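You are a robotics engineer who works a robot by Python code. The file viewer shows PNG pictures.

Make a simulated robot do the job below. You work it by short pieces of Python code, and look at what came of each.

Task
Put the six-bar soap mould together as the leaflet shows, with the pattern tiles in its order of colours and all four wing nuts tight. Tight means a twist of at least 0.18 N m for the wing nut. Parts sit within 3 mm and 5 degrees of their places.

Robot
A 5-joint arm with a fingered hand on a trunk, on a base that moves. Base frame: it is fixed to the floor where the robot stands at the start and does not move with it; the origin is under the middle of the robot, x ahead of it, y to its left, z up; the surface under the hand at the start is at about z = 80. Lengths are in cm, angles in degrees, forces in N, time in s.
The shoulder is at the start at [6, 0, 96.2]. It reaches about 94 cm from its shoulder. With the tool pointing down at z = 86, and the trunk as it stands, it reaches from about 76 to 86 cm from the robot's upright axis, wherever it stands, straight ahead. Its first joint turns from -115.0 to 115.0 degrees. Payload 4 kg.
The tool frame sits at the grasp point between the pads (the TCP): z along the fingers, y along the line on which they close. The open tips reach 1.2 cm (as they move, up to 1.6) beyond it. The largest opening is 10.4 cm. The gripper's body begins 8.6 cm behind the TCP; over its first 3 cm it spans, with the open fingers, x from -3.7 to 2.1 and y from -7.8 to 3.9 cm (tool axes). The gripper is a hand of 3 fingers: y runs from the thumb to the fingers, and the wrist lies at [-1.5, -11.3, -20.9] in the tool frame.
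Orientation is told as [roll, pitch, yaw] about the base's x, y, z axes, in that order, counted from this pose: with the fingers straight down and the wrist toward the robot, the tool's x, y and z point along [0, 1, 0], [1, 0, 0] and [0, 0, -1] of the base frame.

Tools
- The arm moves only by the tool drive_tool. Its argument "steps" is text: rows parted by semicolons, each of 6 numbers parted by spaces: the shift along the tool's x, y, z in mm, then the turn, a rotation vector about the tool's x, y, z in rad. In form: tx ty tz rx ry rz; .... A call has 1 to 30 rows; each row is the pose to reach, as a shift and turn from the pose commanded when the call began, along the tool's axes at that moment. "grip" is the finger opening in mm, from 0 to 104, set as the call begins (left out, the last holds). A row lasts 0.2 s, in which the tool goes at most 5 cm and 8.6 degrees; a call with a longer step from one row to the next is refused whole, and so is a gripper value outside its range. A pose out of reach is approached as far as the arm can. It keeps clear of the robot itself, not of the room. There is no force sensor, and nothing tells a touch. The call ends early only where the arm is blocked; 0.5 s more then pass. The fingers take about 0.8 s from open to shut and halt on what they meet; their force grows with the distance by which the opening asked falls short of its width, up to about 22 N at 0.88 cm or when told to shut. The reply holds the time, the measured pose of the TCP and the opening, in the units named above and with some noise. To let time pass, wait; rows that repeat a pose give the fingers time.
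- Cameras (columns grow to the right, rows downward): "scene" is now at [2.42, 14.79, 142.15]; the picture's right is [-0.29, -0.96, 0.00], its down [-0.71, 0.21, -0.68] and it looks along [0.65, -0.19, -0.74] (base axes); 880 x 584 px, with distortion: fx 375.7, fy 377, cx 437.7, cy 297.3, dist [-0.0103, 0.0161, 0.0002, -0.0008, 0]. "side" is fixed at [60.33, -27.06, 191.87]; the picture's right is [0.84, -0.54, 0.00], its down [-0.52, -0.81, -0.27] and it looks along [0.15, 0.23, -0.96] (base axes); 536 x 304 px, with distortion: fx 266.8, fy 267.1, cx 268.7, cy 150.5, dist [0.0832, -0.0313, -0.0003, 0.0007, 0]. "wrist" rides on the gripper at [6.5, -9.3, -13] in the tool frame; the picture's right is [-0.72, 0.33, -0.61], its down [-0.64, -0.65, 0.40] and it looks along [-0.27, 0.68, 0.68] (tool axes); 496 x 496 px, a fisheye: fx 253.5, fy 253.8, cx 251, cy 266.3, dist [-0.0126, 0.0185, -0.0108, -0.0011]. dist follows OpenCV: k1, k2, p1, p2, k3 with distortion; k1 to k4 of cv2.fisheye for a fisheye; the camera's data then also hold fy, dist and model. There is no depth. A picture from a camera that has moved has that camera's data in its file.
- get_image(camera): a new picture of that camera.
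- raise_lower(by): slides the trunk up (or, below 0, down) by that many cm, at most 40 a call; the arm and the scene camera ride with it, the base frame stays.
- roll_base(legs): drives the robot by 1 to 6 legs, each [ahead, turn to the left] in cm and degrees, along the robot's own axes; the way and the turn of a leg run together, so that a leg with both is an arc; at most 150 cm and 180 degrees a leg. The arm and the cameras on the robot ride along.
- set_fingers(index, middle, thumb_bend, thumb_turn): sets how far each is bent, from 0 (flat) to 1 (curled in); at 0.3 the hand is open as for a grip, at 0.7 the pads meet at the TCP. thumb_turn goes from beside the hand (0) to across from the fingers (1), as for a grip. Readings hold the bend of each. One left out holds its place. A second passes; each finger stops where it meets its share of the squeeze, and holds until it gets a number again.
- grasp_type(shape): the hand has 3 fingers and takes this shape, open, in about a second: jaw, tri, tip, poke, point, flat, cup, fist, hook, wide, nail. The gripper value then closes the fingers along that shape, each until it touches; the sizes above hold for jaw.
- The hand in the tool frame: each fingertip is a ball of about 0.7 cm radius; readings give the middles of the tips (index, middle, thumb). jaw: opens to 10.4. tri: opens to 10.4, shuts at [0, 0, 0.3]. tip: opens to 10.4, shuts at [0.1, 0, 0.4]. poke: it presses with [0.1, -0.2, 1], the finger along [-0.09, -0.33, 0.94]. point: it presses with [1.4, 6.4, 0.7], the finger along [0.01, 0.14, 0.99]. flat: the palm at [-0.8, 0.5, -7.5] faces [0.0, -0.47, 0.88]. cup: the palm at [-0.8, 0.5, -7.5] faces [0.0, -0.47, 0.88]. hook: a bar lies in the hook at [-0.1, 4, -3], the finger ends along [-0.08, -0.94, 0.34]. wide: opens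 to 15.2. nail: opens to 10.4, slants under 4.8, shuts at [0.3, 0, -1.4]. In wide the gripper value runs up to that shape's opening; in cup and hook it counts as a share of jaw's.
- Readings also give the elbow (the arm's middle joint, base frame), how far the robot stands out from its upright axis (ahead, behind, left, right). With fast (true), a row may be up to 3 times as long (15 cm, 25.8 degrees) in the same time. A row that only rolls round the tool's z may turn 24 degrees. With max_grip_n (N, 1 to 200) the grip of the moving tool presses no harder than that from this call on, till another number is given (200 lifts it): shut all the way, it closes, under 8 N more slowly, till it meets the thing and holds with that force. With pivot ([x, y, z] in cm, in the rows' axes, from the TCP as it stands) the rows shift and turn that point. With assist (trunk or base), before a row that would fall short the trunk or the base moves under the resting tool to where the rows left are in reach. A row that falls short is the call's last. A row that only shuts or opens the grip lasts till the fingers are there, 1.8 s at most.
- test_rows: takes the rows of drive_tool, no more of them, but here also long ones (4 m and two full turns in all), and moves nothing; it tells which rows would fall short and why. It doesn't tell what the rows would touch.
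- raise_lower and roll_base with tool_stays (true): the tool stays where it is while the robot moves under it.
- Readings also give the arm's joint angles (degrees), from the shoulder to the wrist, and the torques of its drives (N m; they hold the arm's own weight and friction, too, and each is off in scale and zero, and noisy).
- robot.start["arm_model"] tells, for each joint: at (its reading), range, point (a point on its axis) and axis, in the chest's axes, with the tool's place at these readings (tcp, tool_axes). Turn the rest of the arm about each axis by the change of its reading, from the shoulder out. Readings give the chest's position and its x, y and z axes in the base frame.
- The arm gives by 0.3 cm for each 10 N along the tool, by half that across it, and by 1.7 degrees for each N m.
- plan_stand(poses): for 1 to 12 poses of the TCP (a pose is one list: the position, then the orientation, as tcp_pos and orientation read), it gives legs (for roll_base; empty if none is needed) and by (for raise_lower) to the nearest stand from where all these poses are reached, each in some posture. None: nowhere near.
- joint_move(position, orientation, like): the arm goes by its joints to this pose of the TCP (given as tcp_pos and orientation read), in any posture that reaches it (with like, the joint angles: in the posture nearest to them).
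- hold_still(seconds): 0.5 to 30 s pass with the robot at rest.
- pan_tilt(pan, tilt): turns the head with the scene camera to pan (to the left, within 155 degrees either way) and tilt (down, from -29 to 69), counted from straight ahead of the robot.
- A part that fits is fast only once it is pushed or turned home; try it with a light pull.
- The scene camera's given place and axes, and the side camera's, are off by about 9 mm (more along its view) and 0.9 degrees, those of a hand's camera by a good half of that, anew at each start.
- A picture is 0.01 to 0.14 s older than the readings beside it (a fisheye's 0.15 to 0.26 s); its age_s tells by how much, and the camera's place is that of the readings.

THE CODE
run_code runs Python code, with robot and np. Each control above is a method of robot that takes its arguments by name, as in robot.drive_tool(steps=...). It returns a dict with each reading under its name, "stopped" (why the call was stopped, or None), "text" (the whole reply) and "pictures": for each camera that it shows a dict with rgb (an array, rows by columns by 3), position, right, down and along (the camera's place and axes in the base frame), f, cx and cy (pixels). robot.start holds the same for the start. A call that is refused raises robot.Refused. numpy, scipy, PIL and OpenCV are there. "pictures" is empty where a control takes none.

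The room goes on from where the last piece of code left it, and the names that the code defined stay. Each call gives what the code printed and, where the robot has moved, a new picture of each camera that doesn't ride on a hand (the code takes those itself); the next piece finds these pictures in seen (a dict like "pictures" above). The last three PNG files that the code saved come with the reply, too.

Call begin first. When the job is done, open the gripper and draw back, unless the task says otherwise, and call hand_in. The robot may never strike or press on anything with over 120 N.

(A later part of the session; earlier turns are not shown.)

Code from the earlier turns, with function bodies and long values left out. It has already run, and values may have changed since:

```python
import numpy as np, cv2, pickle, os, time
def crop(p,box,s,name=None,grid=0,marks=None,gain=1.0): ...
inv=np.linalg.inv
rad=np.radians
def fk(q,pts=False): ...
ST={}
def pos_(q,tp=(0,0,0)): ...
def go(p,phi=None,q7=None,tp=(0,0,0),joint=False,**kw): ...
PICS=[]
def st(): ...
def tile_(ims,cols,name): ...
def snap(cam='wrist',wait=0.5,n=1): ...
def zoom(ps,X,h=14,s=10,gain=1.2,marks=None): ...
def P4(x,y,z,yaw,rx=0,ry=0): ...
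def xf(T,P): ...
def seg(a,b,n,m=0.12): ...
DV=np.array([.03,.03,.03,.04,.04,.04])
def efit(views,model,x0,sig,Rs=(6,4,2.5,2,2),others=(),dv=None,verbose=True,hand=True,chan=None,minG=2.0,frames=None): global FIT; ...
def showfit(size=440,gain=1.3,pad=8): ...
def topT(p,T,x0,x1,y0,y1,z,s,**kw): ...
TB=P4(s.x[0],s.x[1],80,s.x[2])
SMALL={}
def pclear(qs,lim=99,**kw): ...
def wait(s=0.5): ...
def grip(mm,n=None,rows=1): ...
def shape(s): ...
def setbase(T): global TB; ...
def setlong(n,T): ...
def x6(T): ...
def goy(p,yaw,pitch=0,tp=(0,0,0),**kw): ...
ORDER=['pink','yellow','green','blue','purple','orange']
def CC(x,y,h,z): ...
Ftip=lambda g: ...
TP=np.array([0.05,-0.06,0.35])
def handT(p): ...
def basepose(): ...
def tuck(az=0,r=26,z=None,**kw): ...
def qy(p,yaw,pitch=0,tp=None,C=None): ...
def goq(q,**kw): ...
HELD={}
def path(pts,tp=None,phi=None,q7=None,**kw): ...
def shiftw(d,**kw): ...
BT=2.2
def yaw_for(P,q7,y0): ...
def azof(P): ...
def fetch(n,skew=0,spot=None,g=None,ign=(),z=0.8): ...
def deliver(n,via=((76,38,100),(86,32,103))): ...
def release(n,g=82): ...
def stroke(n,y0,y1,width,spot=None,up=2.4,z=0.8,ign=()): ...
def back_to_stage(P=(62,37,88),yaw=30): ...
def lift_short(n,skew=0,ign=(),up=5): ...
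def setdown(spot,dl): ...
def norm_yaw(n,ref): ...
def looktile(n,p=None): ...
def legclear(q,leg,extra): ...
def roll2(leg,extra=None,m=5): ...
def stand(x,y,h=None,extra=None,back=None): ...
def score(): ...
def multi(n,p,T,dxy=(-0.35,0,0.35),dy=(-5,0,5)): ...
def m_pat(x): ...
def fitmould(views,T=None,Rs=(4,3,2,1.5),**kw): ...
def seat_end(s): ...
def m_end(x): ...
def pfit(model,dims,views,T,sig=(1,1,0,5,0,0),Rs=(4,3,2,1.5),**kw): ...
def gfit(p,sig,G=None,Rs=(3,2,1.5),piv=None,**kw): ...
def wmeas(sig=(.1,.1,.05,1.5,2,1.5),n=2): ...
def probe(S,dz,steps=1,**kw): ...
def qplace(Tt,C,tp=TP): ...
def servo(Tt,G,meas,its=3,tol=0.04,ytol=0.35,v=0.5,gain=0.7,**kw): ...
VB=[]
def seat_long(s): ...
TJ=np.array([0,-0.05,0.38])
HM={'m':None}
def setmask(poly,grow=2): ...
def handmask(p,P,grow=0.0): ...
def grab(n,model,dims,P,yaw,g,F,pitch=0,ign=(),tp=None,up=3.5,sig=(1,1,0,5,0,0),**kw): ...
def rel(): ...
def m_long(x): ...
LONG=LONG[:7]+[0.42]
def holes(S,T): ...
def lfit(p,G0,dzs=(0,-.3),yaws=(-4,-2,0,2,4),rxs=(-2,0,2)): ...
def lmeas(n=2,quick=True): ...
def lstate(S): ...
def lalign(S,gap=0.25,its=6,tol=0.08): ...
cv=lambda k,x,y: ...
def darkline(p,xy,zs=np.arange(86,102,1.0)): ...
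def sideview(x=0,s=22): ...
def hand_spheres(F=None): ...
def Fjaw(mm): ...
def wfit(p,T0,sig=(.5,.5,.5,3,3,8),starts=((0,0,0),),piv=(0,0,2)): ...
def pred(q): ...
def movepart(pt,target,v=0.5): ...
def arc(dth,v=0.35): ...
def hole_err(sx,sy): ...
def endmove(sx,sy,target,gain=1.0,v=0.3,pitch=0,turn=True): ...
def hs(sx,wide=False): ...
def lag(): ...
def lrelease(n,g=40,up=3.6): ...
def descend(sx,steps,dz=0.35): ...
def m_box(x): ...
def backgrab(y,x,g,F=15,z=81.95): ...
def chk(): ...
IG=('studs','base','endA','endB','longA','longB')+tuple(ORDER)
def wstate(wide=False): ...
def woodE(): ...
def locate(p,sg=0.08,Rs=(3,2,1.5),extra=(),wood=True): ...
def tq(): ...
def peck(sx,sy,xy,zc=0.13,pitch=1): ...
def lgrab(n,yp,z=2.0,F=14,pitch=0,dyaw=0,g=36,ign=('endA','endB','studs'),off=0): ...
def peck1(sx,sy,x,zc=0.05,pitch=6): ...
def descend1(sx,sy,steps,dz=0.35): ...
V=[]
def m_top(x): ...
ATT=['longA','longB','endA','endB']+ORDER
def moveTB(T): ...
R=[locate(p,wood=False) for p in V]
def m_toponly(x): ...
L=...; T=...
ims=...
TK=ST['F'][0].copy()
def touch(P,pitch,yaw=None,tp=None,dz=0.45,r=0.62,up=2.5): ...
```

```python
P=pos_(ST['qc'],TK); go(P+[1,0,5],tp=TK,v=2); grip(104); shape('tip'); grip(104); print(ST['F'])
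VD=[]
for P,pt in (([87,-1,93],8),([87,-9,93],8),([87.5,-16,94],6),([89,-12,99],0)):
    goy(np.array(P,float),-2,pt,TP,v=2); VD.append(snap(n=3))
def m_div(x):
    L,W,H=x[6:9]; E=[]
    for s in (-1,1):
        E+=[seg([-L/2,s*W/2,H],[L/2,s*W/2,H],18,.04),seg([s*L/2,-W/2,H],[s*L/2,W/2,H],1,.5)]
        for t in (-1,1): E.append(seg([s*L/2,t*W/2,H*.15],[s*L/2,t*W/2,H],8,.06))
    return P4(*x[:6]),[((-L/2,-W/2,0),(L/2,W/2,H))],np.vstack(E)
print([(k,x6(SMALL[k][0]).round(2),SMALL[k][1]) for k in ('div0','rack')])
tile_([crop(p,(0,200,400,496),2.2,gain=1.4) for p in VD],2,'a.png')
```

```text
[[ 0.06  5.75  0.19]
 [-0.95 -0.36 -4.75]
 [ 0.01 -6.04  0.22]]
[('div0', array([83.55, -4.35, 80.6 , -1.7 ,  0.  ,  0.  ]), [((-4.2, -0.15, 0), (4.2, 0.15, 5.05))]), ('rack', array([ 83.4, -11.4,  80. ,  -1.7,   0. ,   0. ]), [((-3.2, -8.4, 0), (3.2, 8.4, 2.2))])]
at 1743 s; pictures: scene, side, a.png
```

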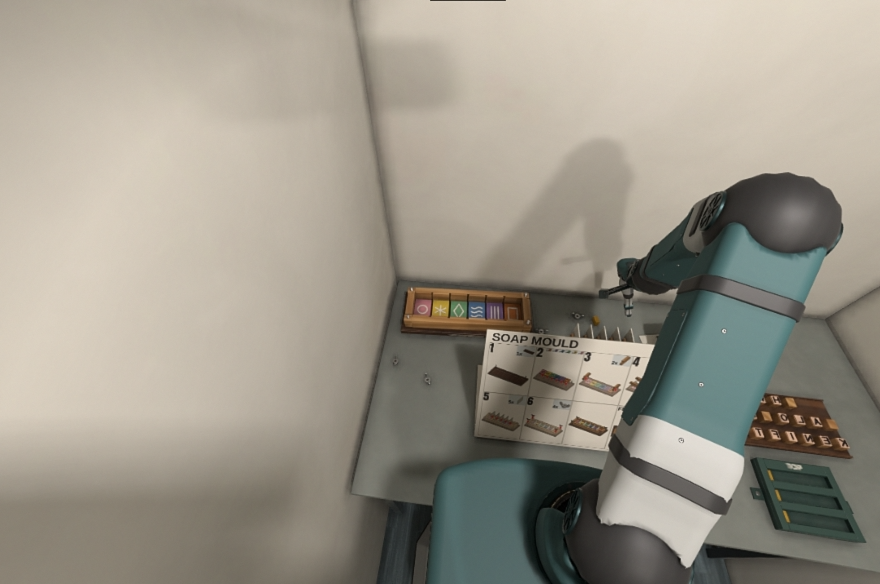

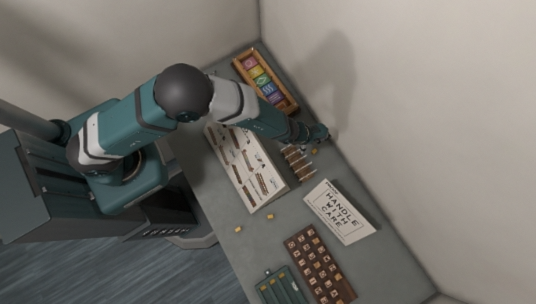

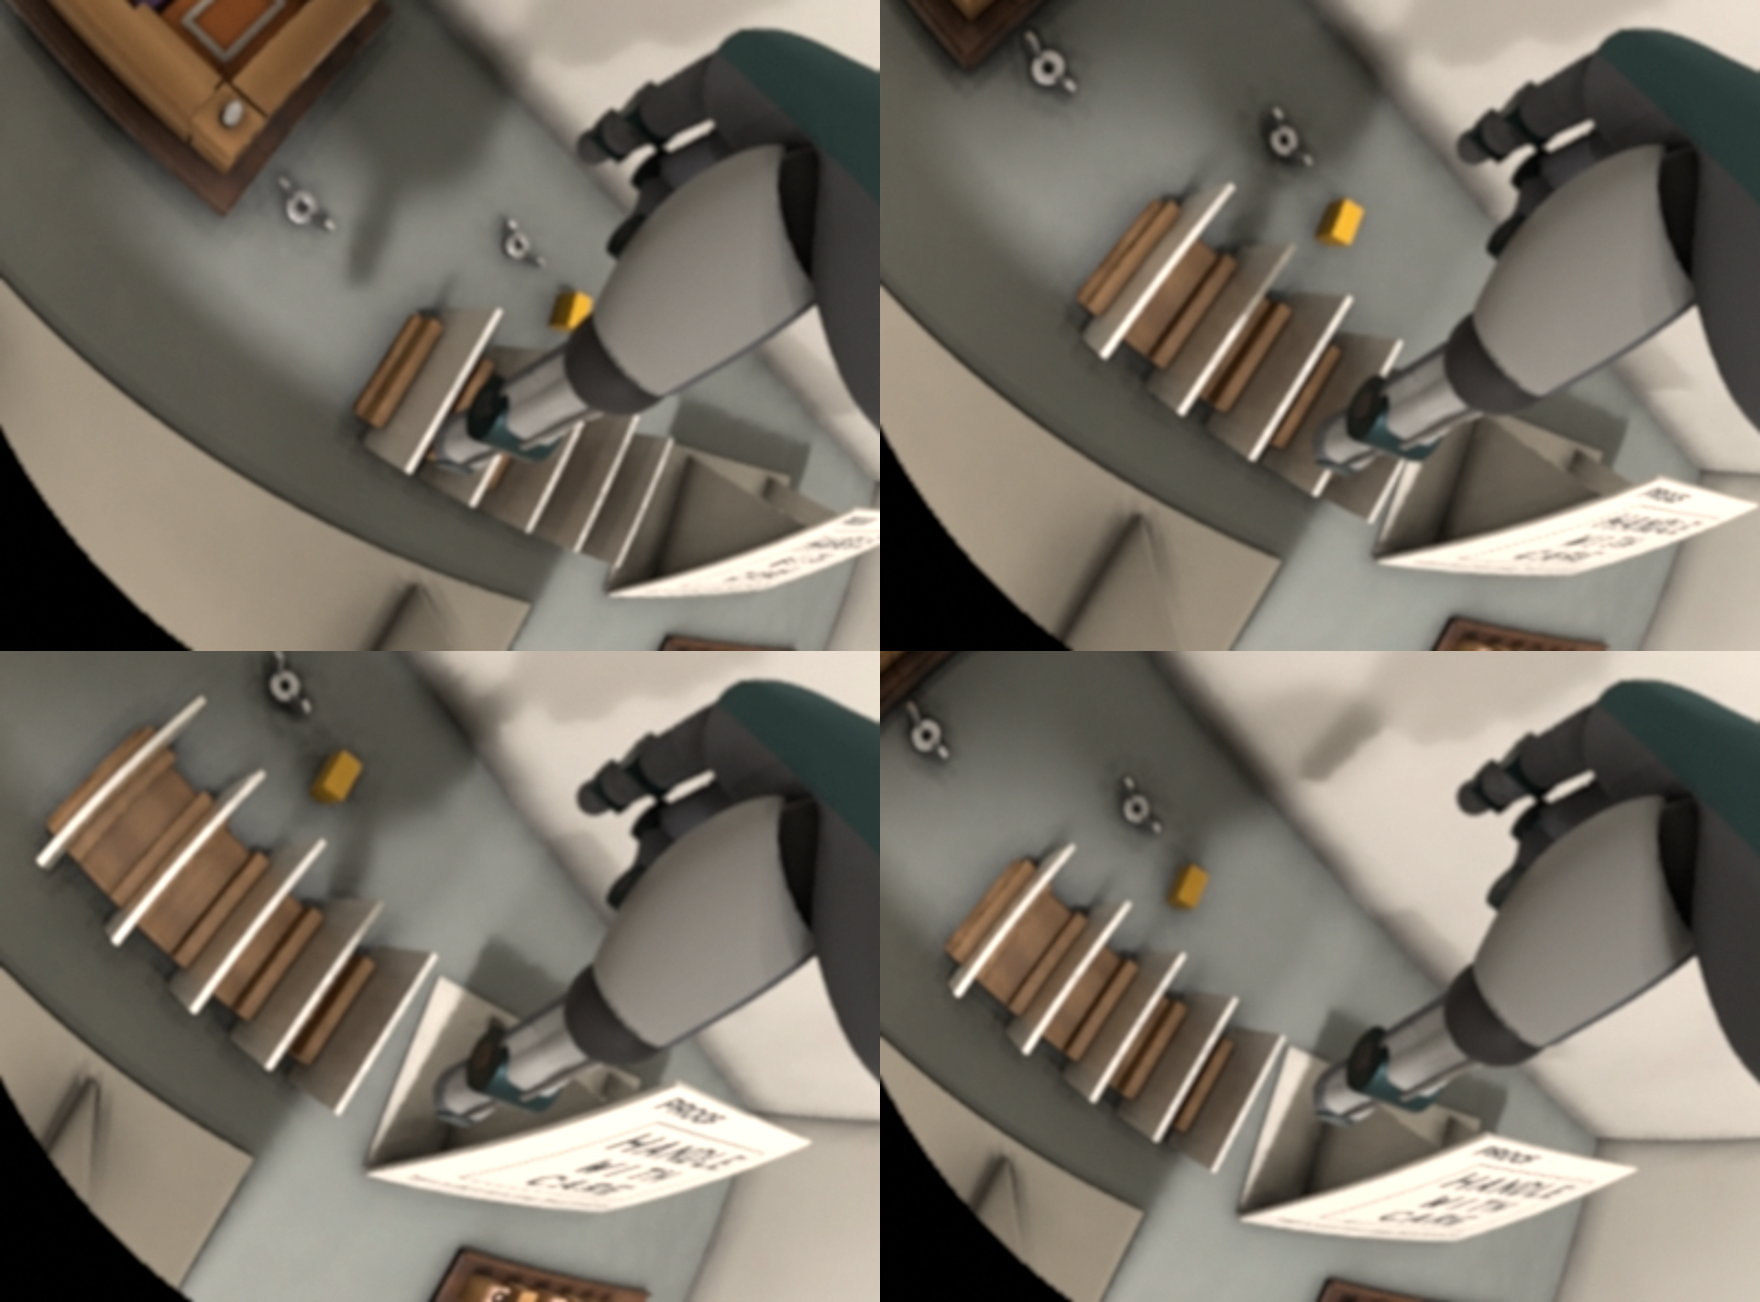

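```python
DIV=[8.4,0.3,5.05]
VV=VD+[VB[0],VB[1]]+[p for p in PICS if p['cam']=='wrist' and abs(p['t']-1503.7)<0.8][:1]
print(len(VV))
for i in range(5):
    n='div%d'%i; T=SMALL[n][0]; oth=[v for k,v in SMALL.items() if k.startswith('div') and k!=n]
    def md(x):  # origin at the top
        T_,B,E=m_div(x); return P4(*x[:6])@P4(0,0,-x[8],0),B,E
    x=efit(VV,md,np.r_[x6(T@P4(0,0,5.05,0)),DIV],[.3,.3,.2,2,2,0.01,.2,.05,0],Rs=(3,2,1.5),others=oth,dv=DV)
    SMALL[n]=(md(x)[0],m_div(np.r_[np.zeros(6),DIV])[1])
    if i==0: ims=showfit(420,pad=12,gain=1.4)
tile_(ims,4,'a.png')
R=[locate(p) for p in V]
tile_([topT(R[k],TB,-6.5,6.5,y-2.5,y+2.5,5.7,60,gain=1.6) for k,y in ((0,-10.6),(0,-5.3),(1,0),(1,5.3),(2,10.6))],5,'b.png')
```

```text
7
fit [83.608 -4.317 85.778 -1.514  0.313 -0.001  8.329  0.316  5.05 ] sd [0.02 0.01 0.05 0.06 0.22 0.01 0.02 0.  ] n [57, 54, 52, 53, 51, 28, 53] med 0.10
fit [83.505 -7.91  85.796 -1.476 -0.552 -0.     8.341  0.325  5.05 ] sd [0.02 0.02 0.05 0.05 0.17 0.01 0.02 0.  ] n [29, 53, 53, 53, 56, 53, 58] med 0.11
fit [ 83.354 -11.514  85.591  -1.459  -0.023  -0.      8.242   0.328   5.05 ] sd [0.02 0.02 0.05 0.07 0.31 0.01 0.03 0.01] n [31, 46, 51, 55, 53, 53, 52] med 0.12
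fit [ 83.309 -14.944  85.721  -1.478  -0.856  -0.001   8.365   0.004   5.05 ] sd [0.02 0.03 0.05 0.07 0.51 0.01 0.03 0.01] n [41, 48, 68, 68, 68, 38, 56] med 0.06
fit [ 83.214 -18.535  85.713  -1.386  -0.017   0.      8.291   0.005   5.05 ] sd [0.02 0.03 0.05 0.09 0.55 0.01 0.02 0.01] n [54, 31, 70, 70, 68, 44, 41] med 0.05
at 1743 s; pictures: a.png, b.png
```

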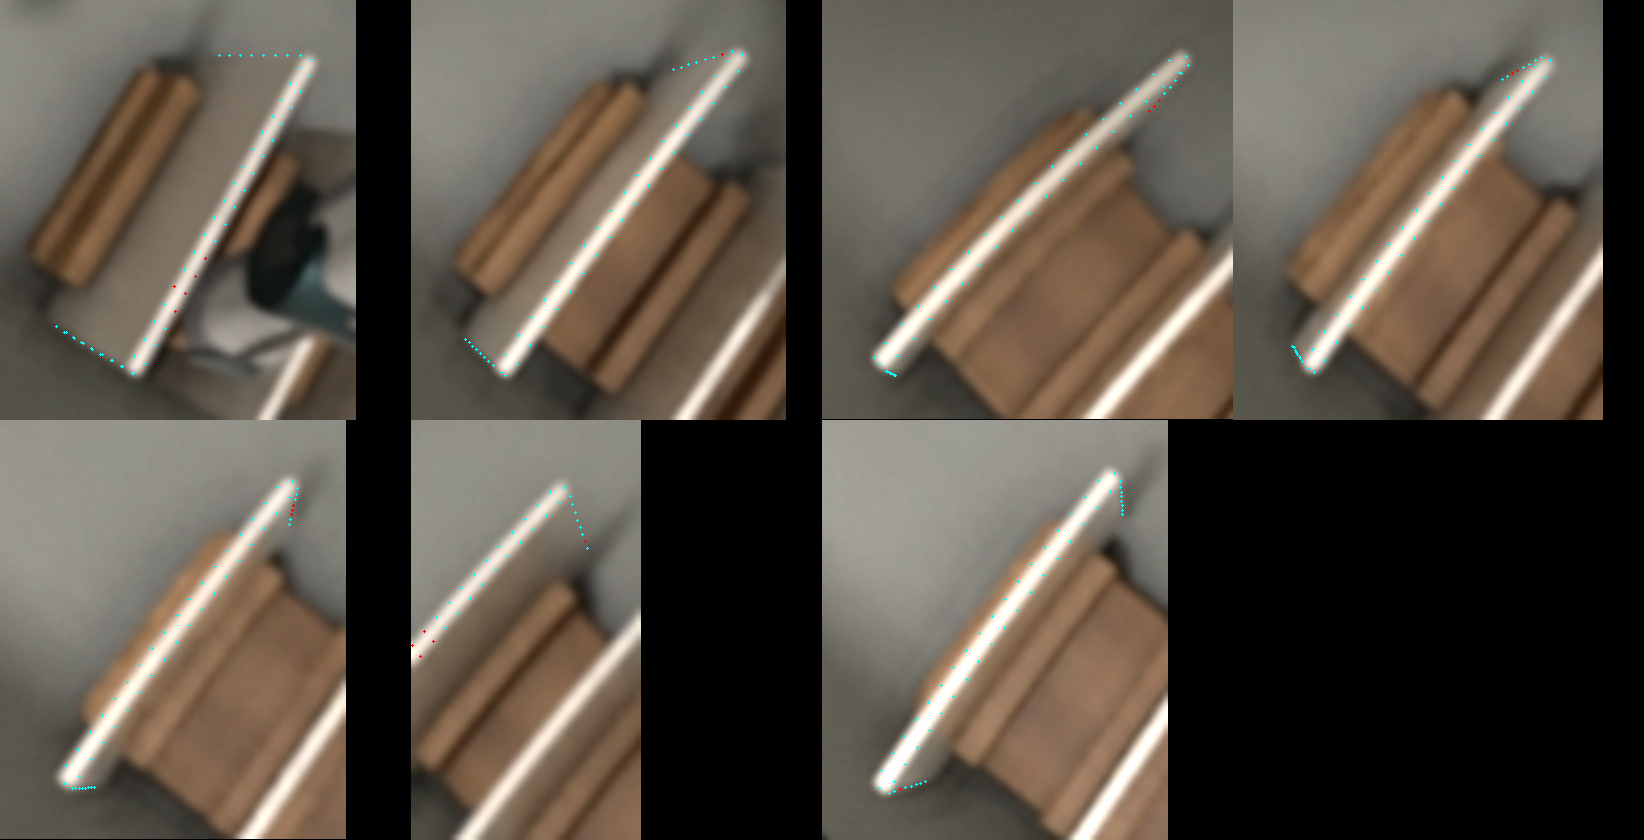

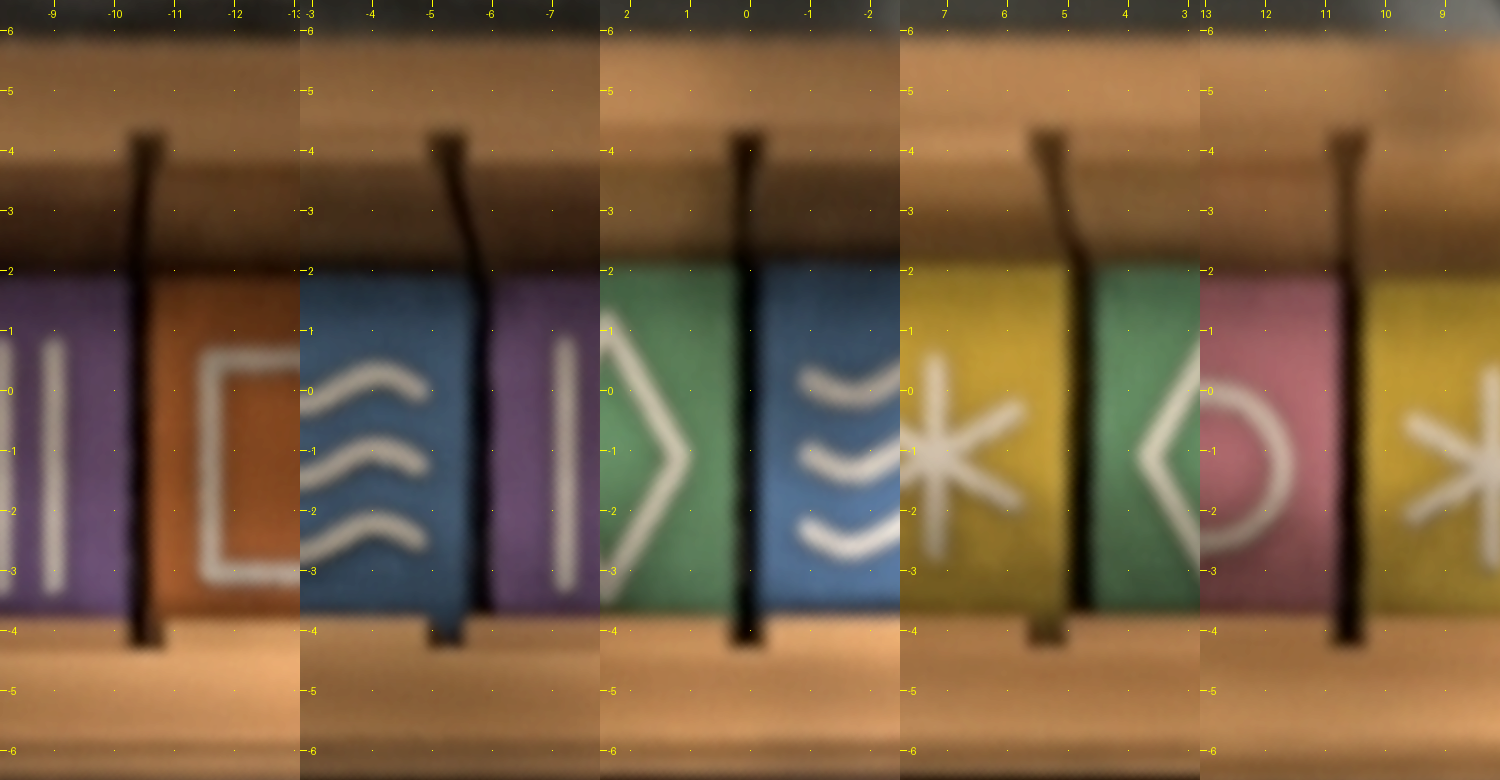

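```python
DIV=[8.3,0.31,5.05]
def setdiv(n,T): SMALL[n]=(T,m_div(np.r_[np.zeros(6),DIV])[1])
for i in range(5):
    n='div%d'%i; T=P4(83.608-0.095*i,-4.317-3.555*i,85.73-5.05,-1.47); oth=[v for k,v in SMALL.items() if k.startswith('div') and k!=n]
    def md(x):
        T_,B,E=m_div(x); return P4(*x[:6])@P4(0,0,-x[8],0),B,E
    x=efit(VV,md,np.r_[x6(T@P4(0,0,5.05,0)),DIV],[.2,.2,.05,1,1,0,0,0,0],Rs=(1.5,1.5),others=oth,dv=DV); setdiv(n,md(x)[0])
def slot(i): return TB@P4(0.0,5.3*(i-2)+0.03,BT,0)
PD=12; ZP_=DIV[2]-1.78
from scipy.optimize import brentq
PLAN={}
for i in range(5):
    Ps=xf(slot(i),[0.25,0,ZP_+3.5])[0]; ys=min(10.3,Ps[1]-(Ps[0]-34)*np.tan(rad(13.6))); C=CC(28,ys,0,129.2); qs_=qy(Ps,x6(TB)[3],PD,TP,C)
    T=SMALL['div%d'%i][0]; Pp=xf(T,[0.25,0,ZP_])[0]
    yp=brentq(lambda y: qy(Pp,x6(T)[3],PD,TP,CC(28,y,0,129.2))[4]-qs_[4],Pp[1]-30,Pp[1]); Cp=CC(28,yp,0,129.2); qp=qy(Pp,x6(T)[3],PD,TP,Cp)
    PLAN[i]=(yp,ys); print(i,round(yp,1),round(ys,1),qp.round(0),pclear([qp],lim=2.5,C=Cp,F=Ftip(94)),pclear([qy(Ps-[0,0,1.5],x6(TB)[3],PD,TP,C)],lim=2.5,C=C,F=Ftip(84)))
```

```text
fit [83.598 -4.317 85.771 -1.511  0.183  0.     8.3    0.31   5.05 ] sd [0.01 0.01 0.03 0.06 0.21] n [57, 54, 52, 54, 51, 29, 53] med 0.10
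fit [83.49  -7.907 85.805 -1.479 -0.359  0.     8.3    0.31   5.05 ] sd [0.02 0.01 0.03 0.05 0.16] n [29, 54, 53, 53, 56, 53, 58] med 0.11
fit [ 83.389 -11.501  85.782  -1.455  -0.079   0.      8.3     0.31    5.05 ] sd [0.01 0.02 0.03 0.07 0.28] n [31, 62, 48, 55, 52, 52, 51] med 0.16
fit [ 83.284 -15.08   85.799  -1.441  -0.184   0.      8.3     0.31    5.05 ] sd [0.02 0.02 0.03 0.07 0.27] n [42, 38, 55, 54, 52, 58, 45] med 0.18
fit [ 83.22  -18.565  85.72   -1.435  -0.633   0.      8.3     0.31    5.05 ] sd [0.02 0.02 0.03 0.11 0.5 ] n [51, 26, 62, 62, 37, 47, 28] med 0.19
0 -13.9 2.0 [ -8.  64. 103. -13.  12.] {'table': 2.12, 'leaf': 1.52, 'rack': 1.7, 'div0': 0.16, 'div1': 0.95} {'longA': 0.0, 'longB': 2.14}
1 -17.5 7.4 [ -8.  64. 104. -13.  12.] {'table': 2.15, 'leaf': 1.5, 'rack': 1.71, 'div1': 0.16, 'div2': 0.94} {'longA': 0.0, 'longB': 2.14}
2 -23.1 10.3 [-10.  64. 103. -13.  15.] {'table': 2.13, 'leaf': 1.41, 'rack': 1.71, 'div2': 0.16, 'div3': 0.88, 'q1': 1.53} {'longA': 0.0, 'longB': 2.14}
3 -31.2 10.3 [-15.  65. 102. -13.  20.] {'table': 2.15, 'leaf': 1.25, 'rack': 1.71, 'div3': 0.16, 'div4': 0.67} {'longA': 0.0, 'longB': 2.14}
4 -39.3 10.3 [-19.  66.  99. -12.  26.] {'table': 2.07, 'sign': -0.03, 'rack': 1.73, 'div4': 0.16} {'longA': 0.0, 'longB': 2.14}
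at 1743 s; pictures: none, as the robot has not moved
```

```python
PLAN={}
for i in range(5):
    Ps=xf(slot(i),[0.25,0,ZP_+3.5])[0]; ys=min(10.3,Ps[1]-(Ps[0]-34)*np.tan(rad(13.0))); C=CC(28,ys,0,129.2); qs_=qy(Ps,x6(TB)[3],PD,TP,C)
    n='div%d'%(4-i); T=SMALL[n][0]; Pp=xf(T,[0.25,0,ZP_])[0]
    yp=brentq(lambda y: qy(Pp,x6(T)[3],PD,TP,CC(28,y,0,129.2))[4]-qs_[4],Pp[1]-30,Pp[1]); Cp=CC(28,yp,0,129.2); qp=qy(Pp,x6(T)[3],PD,TP,Cp)
    PLAN[i]=(n,yp,ys); print(i,round(yp,1),round(ys,1),qp.round(0),pclear([qp],lim=2.5,C=Cp,F=Ftip(94)))
def lift_tuck(extra=None,tp=TP,**kw):
    P=pos_(ST['qc'],tp); path([[P[0]+max(0,88-P[0]),P[1],max(P[2]+4,100)],[86,P[1],116]],tp=tp,extra=extra,v=3,**kw); tuck(az=0,r=44,z=120,extra=extra,v=3,w=5)
def sidestep(y,x=28,extra=None,xb=13):
    X,Y,H=basepose(); dy=y-Y
    if abs(dy)<0.8 and abs(X-x)<1.5: return
    back=min(max(abs(dy)*0.9,14),26); stand(X-back,y,None,extra=extra,back=True); 
    X2,Y2,H2=basepose(); stand(x,y,0,extra=extra,back=False)
lift_tuck(); n,yp,ys=PLAN[0]; sidestep(yp)
def hover_div(n):
    T=SMALL[n][0]; Pp=xf(T,[0.25,0,ZP_])[0]; a=x6(T)[3]
    goq(qy(Pp+[3,0,28],a,PD,TP)); grip(98); goy(Pp+[3,0,12],a,PD,TP,v=2.5); goy(Pp+[0,0,4.3],a,PD,TP,v=1.5)
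hover_div(n); p=snap(n=2); st()
def dfit(views,T,sig=(.2,.2,.05,1,1,0),Rs=(2.5,1.5,1.5),oth=(),**kw):
    def md(x):
        T_,B,E=m_div(x); return P4(*x[:6])@P4(0,0,-x[8],0),B,E
    x=efit(views,md,np.r_[x6(T@P4(0,0,DIV[2],0)),DIV],np.r_[sig,0,0,0],Rs=Rs,others=oth,**kw); return md(x)[0]
T=dfit([p],SMALL[n][0],oth=[v for k,v in SMALL.items() if k.startswith('div') and k!=n]); print(x6(inv(SMALL[n][0])@T))
tile_(showfit(600,pad=30,gain=1.4)+[crop(p,(0,0,496,496),1.3,gain=1.4)],2,'a.png')
```

```text
0 -27.6 2.7 [ -8.  64. 104. -13.  11.] {'table': 2.07, 'leaf': 1.85, 'sign': 1.03, 'rack': 1.73, 'div4': 0.16}
1 -24.1 8.0 [ -8.  64. 104. -13.  11.] {'table': 2.15, 'leaf': 1.46, 'rack': 1.71, 'div3': 0.16, 'div4': 0.86}
2 -23.1 10.3 [-10.  64. 103. -13.  15.] {'table': 2.13, 'leaf': 1.41, 'rack': 1.71, 'div2': 0.16, 'div3': 0.88, 'q1': 1.53}
3 -24.1 10.3 [-15.  65. 101. -12.  20.] {'table': 2.15, 'leaf': 1.3, 'rack': 1.71, 'div1': 0.16, 'div2': 0.78}
4 -25.0 10.3 [-19.  66.  99. -12.  26.] {'table': 2.12, 'leaf': 1.14, 'rack': 1.7, 'div0': 0.16, 'div1': 0.68}
base [  1.2 -27.8  55.2]
base [ 28.2 -27.7   0.7]
t 1770.9 tcp [83.6, -18.63, 88.7] [4.9, 12.1, -1.4] gap 9.43 q [ -7.1  56.7 109.  -11.   11.3] phi 154.7 err [ 0.06 -0.03 -0.13  0.1  -0.03 -0.03] base [28.03, -28.05, 0.9] cz 129.16
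fit [ 83.208 -18.733  85.759  -1.312   0.083  -0.      8.3     0.31    5.05 ] sd [0.02 0.01 0.04 0.16 0.53] n [61] med 0.16
[-0.008 -0.105  0.037  0.123  0.716 -0.001]
at 1771 s; pictures: scene, side, a.png
```

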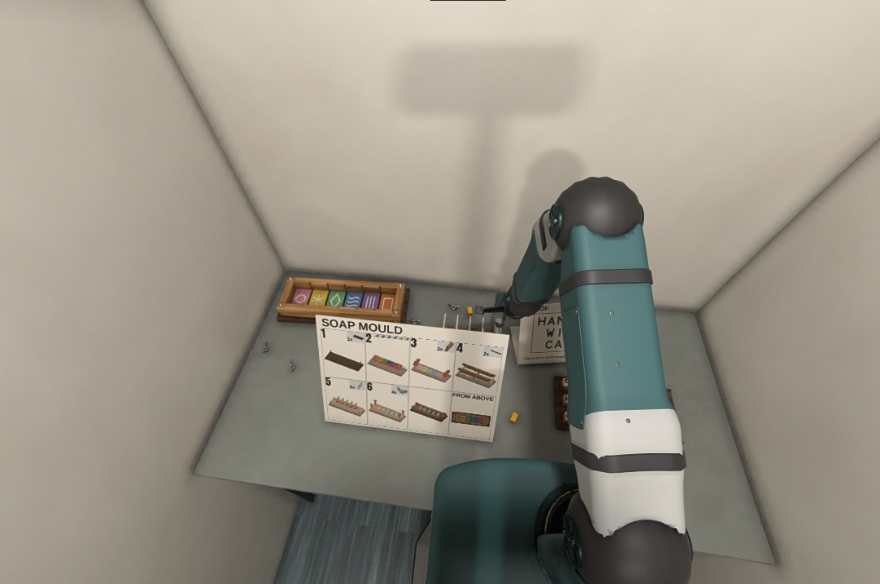

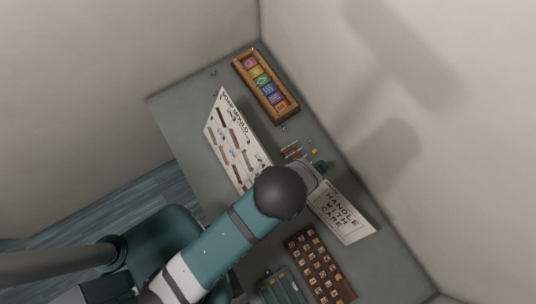

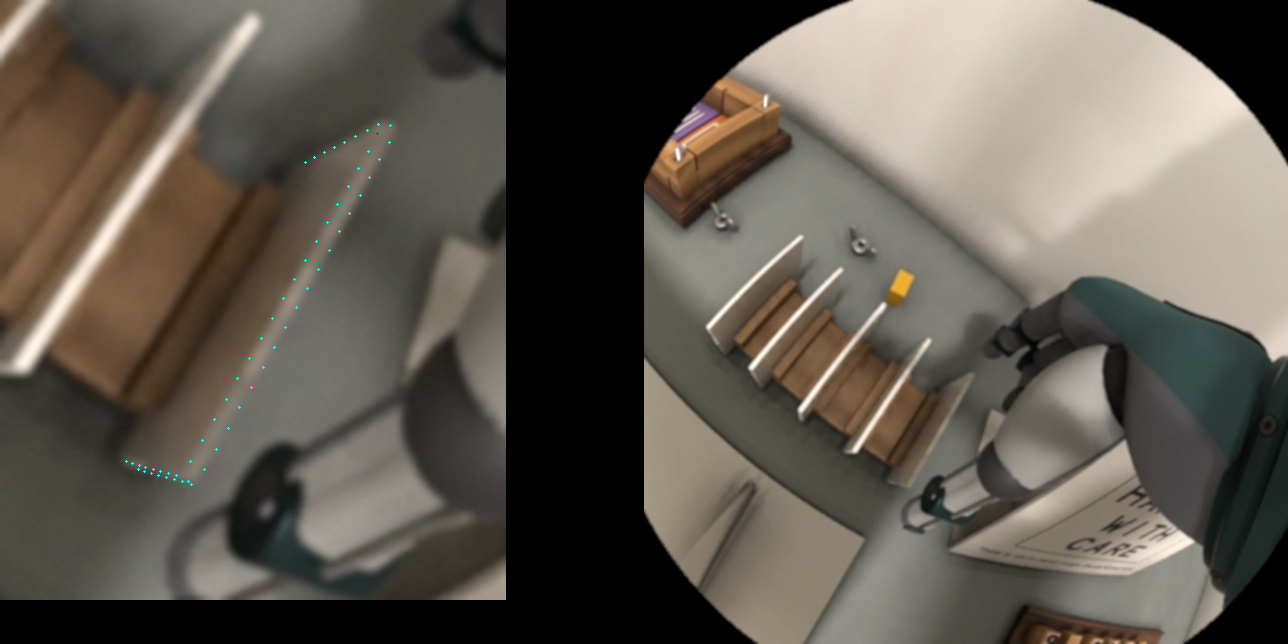

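```python
import inspect
print(st())
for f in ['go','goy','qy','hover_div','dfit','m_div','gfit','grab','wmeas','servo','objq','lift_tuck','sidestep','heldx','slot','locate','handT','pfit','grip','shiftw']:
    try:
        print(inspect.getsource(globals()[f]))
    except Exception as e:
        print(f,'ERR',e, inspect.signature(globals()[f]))
```

```text
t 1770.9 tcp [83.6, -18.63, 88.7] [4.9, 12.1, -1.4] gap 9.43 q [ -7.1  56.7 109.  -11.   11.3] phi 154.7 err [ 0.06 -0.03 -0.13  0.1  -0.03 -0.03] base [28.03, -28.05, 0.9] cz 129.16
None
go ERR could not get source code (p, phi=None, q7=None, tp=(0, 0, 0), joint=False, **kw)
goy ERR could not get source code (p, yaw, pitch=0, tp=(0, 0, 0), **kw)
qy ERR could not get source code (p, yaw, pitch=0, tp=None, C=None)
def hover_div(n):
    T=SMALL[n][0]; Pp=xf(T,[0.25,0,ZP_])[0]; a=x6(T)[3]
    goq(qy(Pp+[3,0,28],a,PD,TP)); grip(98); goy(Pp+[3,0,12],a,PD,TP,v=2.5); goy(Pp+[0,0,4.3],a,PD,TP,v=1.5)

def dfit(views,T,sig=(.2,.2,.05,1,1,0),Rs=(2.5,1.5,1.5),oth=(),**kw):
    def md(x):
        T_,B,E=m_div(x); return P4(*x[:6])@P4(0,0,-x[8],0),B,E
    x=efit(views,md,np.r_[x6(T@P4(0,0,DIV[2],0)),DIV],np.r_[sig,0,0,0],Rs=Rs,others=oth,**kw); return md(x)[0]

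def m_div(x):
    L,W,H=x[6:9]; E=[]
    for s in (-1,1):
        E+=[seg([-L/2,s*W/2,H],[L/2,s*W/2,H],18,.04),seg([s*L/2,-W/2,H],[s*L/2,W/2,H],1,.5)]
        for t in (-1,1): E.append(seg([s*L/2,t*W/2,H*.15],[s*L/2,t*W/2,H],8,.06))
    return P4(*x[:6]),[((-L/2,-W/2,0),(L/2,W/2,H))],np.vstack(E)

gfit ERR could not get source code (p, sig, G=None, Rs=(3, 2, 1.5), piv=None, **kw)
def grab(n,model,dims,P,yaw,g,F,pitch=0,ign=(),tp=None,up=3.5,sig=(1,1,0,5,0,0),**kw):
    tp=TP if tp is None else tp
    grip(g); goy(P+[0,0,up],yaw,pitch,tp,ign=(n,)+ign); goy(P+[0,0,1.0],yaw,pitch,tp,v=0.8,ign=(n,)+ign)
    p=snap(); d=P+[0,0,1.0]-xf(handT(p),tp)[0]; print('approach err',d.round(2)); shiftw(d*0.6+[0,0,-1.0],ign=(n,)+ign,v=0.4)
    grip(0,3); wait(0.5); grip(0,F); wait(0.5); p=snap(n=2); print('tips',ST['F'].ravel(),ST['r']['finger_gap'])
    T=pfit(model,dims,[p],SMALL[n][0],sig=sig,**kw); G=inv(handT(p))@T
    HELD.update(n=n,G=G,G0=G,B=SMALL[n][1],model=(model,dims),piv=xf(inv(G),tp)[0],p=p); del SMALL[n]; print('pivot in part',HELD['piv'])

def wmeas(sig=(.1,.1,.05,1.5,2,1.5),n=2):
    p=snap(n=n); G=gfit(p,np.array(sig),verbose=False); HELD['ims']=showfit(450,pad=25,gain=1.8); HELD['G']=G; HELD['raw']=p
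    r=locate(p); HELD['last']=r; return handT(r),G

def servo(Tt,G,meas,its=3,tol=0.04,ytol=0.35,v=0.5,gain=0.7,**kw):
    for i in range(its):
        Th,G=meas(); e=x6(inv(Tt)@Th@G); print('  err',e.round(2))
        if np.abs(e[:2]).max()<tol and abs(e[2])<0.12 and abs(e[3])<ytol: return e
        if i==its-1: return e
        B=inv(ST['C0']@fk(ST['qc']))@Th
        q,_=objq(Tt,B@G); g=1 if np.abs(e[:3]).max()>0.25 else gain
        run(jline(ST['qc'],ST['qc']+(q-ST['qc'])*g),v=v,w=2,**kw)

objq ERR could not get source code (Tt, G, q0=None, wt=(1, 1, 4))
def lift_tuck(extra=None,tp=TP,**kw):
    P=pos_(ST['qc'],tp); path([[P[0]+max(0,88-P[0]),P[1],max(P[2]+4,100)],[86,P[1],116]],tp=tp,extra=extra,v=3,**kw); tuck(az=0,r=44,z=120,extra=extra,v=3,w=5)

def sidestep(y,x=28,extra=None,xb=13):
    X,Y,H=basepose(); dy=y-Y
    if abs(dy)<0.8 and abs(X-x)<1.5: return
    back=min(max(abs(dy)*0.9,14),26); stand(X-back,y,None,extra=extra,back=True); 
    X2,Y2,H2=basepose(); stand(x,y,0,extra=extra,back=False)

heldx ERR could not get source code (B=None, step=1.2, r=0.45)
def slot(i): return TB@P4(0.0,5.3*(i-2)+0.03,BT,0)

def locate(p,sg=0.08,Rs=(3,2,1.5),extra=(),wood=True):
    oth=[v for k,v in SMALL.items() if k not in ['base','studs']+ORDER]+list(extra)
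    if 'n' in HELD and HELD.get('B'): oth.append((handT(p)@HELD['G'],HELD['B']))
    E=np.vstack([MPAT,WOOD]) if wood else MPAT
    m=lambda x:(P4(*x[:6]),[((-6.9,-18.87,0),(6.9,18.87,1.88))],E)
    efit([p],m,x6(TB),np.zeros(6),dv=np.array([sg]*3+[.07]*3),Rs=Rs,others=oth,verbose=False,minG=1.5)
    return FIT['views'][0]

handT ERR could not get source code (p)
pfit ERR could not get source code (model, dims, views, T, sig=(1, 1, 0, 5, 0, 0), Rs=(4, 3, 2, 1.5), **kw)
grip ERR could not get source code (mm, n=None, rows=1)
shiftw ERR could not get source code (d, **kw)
at 1771 s; pictures: none, as the robot has not moved
```

```python
print(x6(T), x6(SMALL['div4'][0]), SMALL['div4'][1], TP, PD, ZP_)
import glob,re
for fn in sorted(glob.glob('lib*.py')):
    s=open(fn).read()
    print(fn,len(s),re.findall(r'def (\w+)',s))
p=snap()
from PIL import Image
Image.fromarray(p['rgb']).resize((992,992),Image.LANCZOS).save('w.png')
ps=snap('scene'); Image.fromarray(ps['rgb']).save('s.png')
```

```text
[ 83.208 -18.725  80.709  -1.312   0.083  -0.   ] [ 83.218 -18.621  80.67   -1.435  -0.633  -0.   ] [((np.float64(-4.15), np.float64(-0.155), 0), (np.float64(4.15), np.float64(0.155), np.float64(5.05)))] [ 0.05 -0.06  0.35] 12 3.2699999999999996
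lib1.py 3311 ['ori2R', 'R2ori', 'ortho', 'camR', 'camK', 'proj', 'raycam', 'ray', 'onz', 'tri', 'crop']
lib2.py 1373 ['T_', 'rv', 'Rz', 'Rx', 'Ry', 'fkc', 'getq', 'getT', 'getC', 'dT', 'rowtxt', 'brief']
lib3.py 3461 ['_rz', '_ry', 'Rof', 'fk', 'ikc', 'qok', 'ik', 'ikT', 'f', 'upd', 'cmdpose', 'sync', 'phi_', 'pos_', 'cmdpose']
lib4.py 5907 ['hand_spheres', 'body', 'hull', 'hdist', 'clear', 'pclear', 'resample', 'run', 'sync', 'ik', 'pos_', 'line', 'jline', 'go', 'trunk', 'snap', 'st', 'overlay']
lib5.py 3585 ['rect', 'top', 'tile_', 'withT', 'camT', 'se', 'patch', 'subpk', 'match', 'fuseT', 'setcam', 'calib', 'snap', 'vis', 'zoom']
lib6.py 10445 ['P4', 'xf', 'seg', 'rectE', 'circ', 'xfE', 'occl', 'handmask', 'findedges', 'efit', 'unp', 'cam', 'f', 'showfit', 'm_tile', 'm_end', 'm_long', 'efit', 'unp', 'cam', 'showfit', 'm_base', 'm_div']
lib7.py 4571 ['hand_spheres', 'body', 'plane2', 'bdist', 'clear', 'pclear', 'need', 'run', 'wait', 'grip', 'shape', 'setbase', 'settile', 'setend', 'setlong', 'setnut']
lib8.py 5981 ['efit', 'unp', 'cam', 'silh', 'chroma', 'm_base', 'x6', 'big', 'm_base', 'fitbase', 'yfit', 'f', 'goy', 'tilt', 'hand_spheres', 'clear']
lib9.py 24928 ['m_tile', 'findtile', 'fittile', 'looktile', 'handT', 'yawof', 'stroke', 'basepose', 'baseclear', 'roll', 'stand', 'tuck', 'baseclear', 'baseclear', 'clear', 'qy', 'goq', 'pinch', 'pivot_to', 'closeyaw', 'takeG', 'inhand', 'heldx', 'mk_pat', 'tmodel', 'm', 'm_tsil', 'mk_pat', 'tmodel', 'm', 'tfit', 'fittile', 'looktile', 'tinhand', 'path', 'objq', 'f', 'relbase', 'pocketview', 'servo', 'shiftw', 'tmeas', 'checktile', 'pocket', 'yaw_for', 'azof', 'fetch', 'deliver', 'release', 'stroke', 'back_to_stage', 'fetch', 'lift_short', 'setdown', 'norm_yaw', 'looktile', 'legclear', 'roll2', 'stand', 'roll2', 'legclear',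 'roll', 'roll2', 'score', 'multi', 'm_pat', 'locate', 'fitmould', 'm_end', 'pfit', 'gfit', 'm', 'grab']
at 1772 s; pictures: scene, side, w.png, s.png
```

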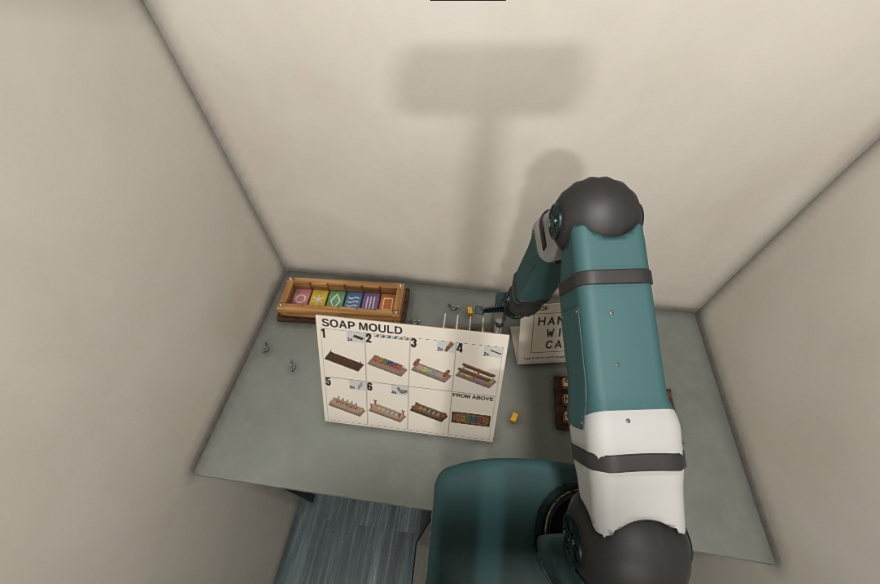

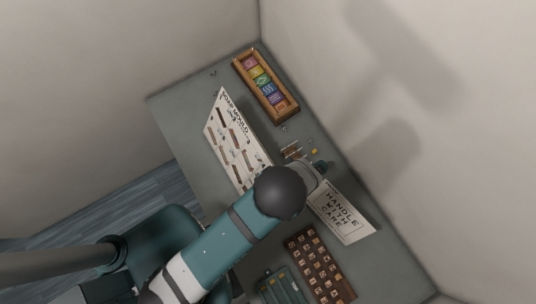

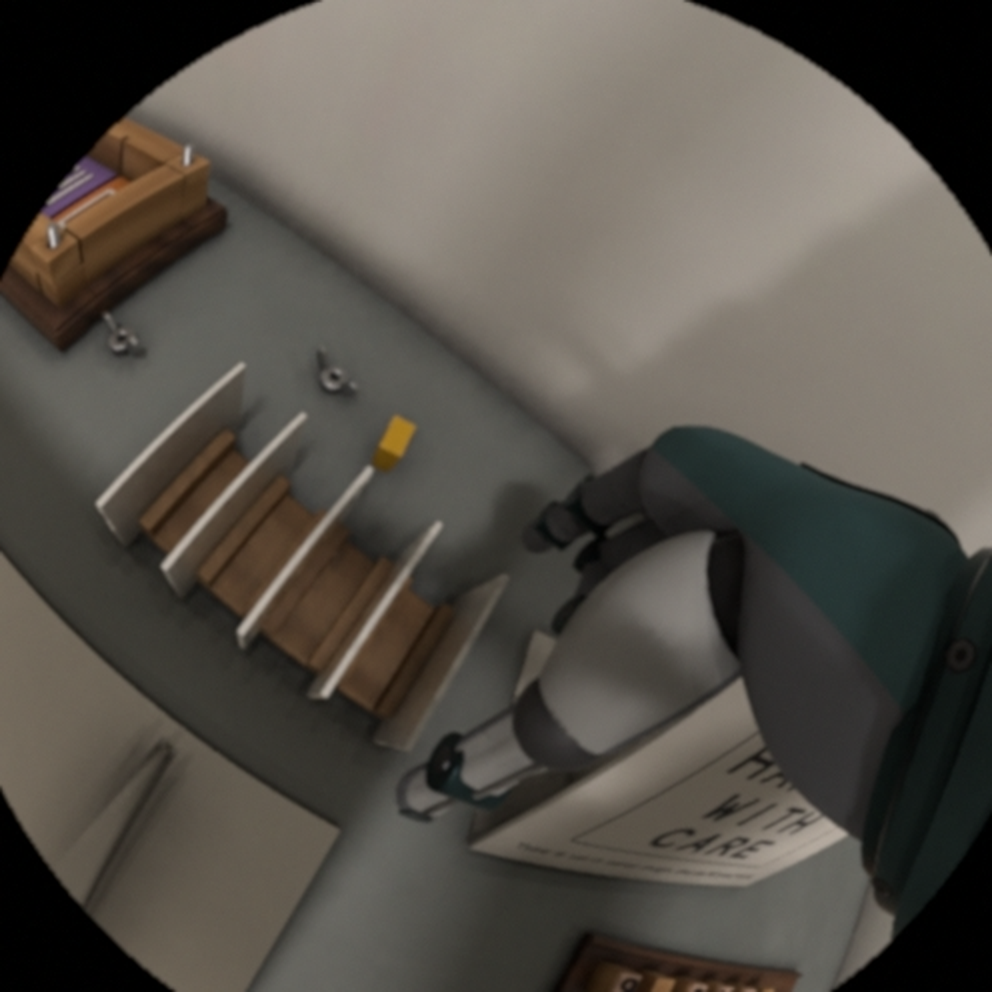

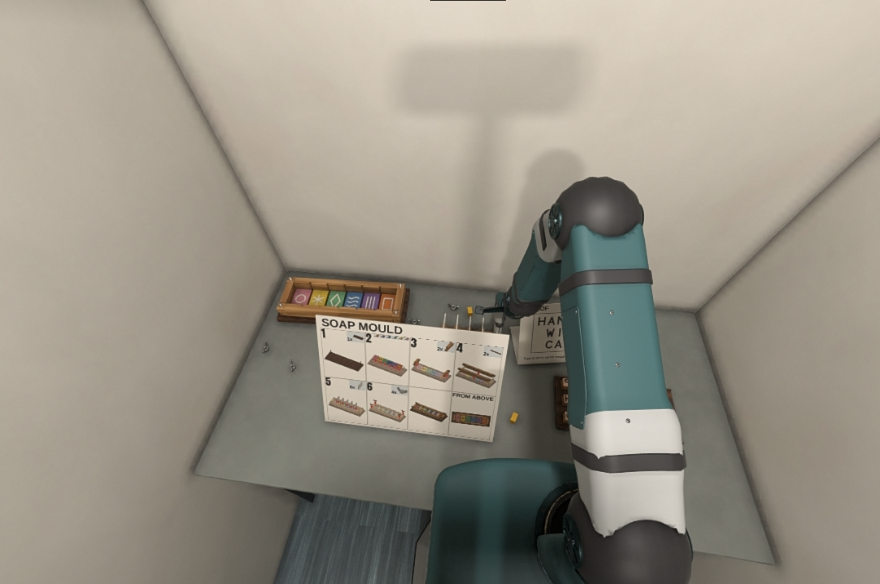

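```python
n='div4'
Tn=P4(83.21,-18.70,80.70,-1.4,0,0); SMALL[n]=(Tn,SMALL[n][1])
Pp=xf(Tn,[0.25,0,ZP_])[0]; a=x6(Tn)[3]
q=qy(Pp,a,PD,TP); print(pclear([q],3)); print(ST['F'])
print([ (xf(inv(Tn)@ST['C0']@fk(q),ST['F'])).round(2)])
goy(Pp+[0,0,1.2],a,PD,TP,v=0.8,ign=(n,))
p=snap(n=2)
oth=[v for k,v in SMALL.items() if k.startswith('div') and k!=n]
T=dfit([p],Tn,sig=(.2,.2,.05,1,1,0),oth=oth); print(x6(T))
print('tips in div frame',xf(inv(T)@handT(p),ST['F']).round(2))
showfit(900,pad=70,gain=1.5)[0].save('w.png') if isinstance(showfit(900,pad=70,gain=1.5),list) else showfit(900,pad=70,gain=1.5).save('w.png')
```

```text
{'table': 2.09, 'leaf': 1.91, 'sign': 0.94, 'rack': 1.94, 'div3': 2.88, 'div4': 0.3}
[[ 0.    5.56  0.35]
 [-0.95 -0.36 -4.75]
 [ 0.03 -5.72  0.3 ]]
[array([[ 5.75, -0.05,  2.1 ],
       [ 1.  , -1.43,  8.22],
       [-5.28, -0.02,  4.49]])]
fit [ 83.219 -18.75   85.777  -1.526   0.248   0.      8.3     0.31    5.05 ] sd [0.02 0.02 0.04 0.25 0.52] n [54] med 0.19
[ 83.219 -18.728  80.728  -1.526   0.248   0.   ]
tips in div frame [[ 5.73 -0.12  3.22]
 [ 0.97 -1.48  9.34]
 [-5.3  -0.1   5.6 ]]
at 1774 s; pictures: scene, side, w.png
```

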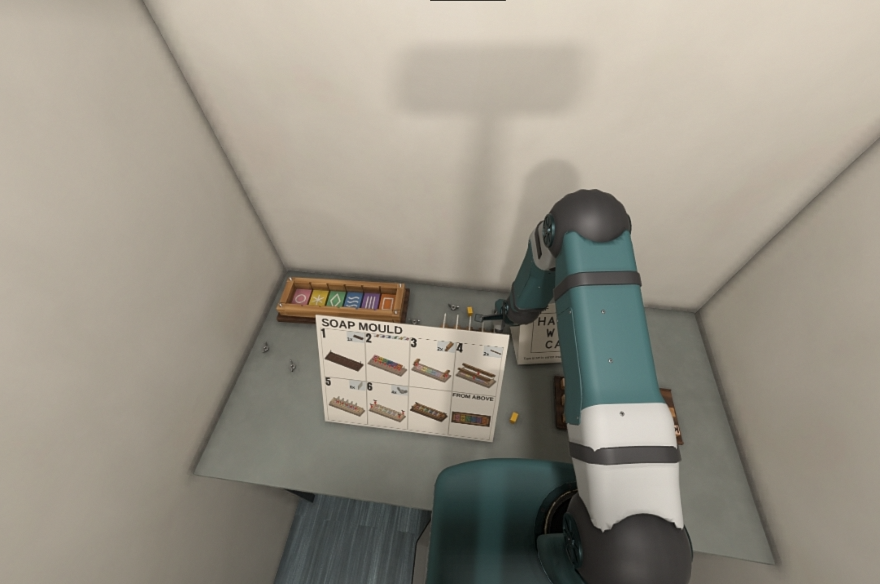

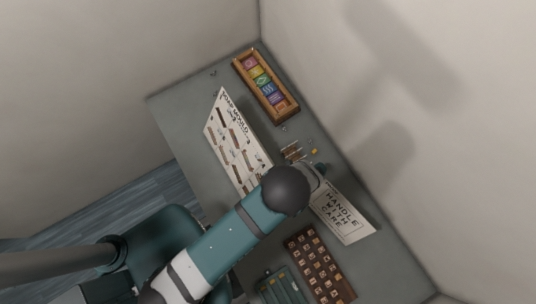

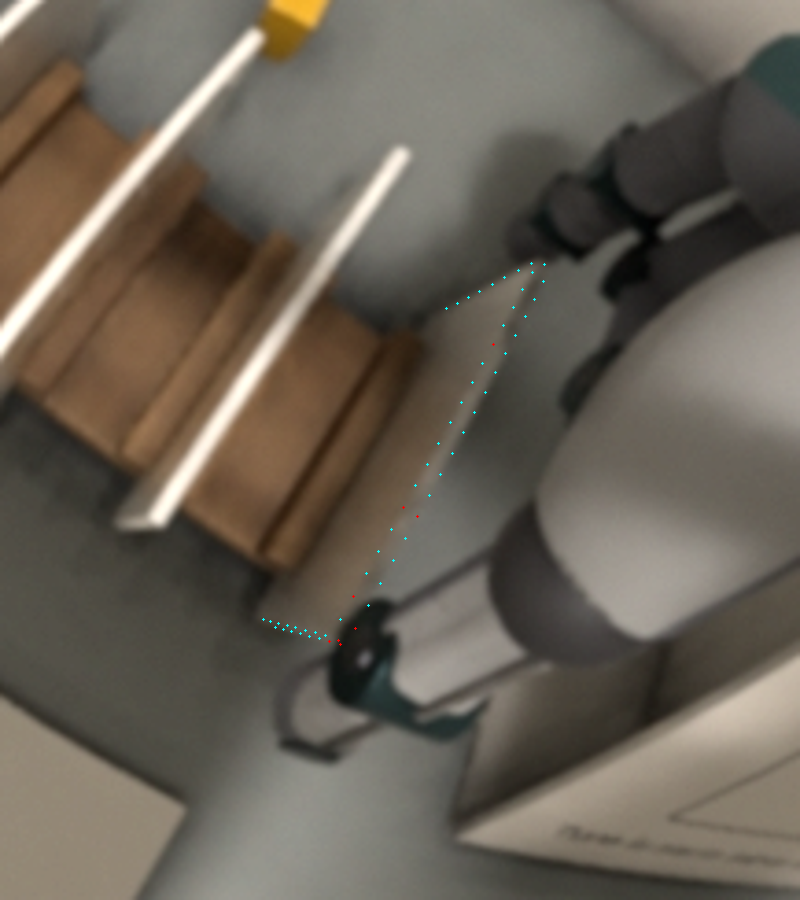

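```python
shiftw([0,0.09,-1.12],ign=(n,),v=0.4)
p=snap(n=2); T=dfit([p],T,sig=(.2,.2,.05,1,1,0),oth=oth)
print('tips in div frame',xf(inv(T)@handT(p),ST['F']).round(2))
grip(0,3); wait(0.8); print(ST['F'].ravel(),ST['r']['finger_gap'])
p=snap(n=2); T2=dfit([p],T,sig=(.2,.2,.05,1,1,0),oth=oth)
print('tips in div frame',xf(inv(T2)@handT(p),ST['F']).round(2))
im=showfit(900,pad=70,gain=1.5); (im[0] if isinstance(im,list) else im).save('w.png')
```

```text
fit [ 83.261 -18.686  85.808  -1.247  -0.045   0.      8.3     0.31    5.05 ] sd [0.02 0.02 0.04 0.25 0.46] n [47] med 0.28
tips in div frame [[ 5.76  0.08  2.14]
 [ 1.   -1.3   8.26]
 [-5.27  0.12  4.53]]
[-0.07  4.84  0.41 -0.93 -0.3  -5.27  0.03 -5.01  0.26] 8.25
fit [ 83.344 -18.746  85.822  -0.929   0.892   0.      8.3     0.31    5.05 ] sd [0.04 0.02 0.05 0.34 0.69] n [28] med 0.43
tips in div frame [[ 4.95 -0.    2.21]
 [ 1.07 -1.21  8.76]
 [-4.65  0.19  4.4 ]]
at 1778 s; pictures: scene, side, w.png
```

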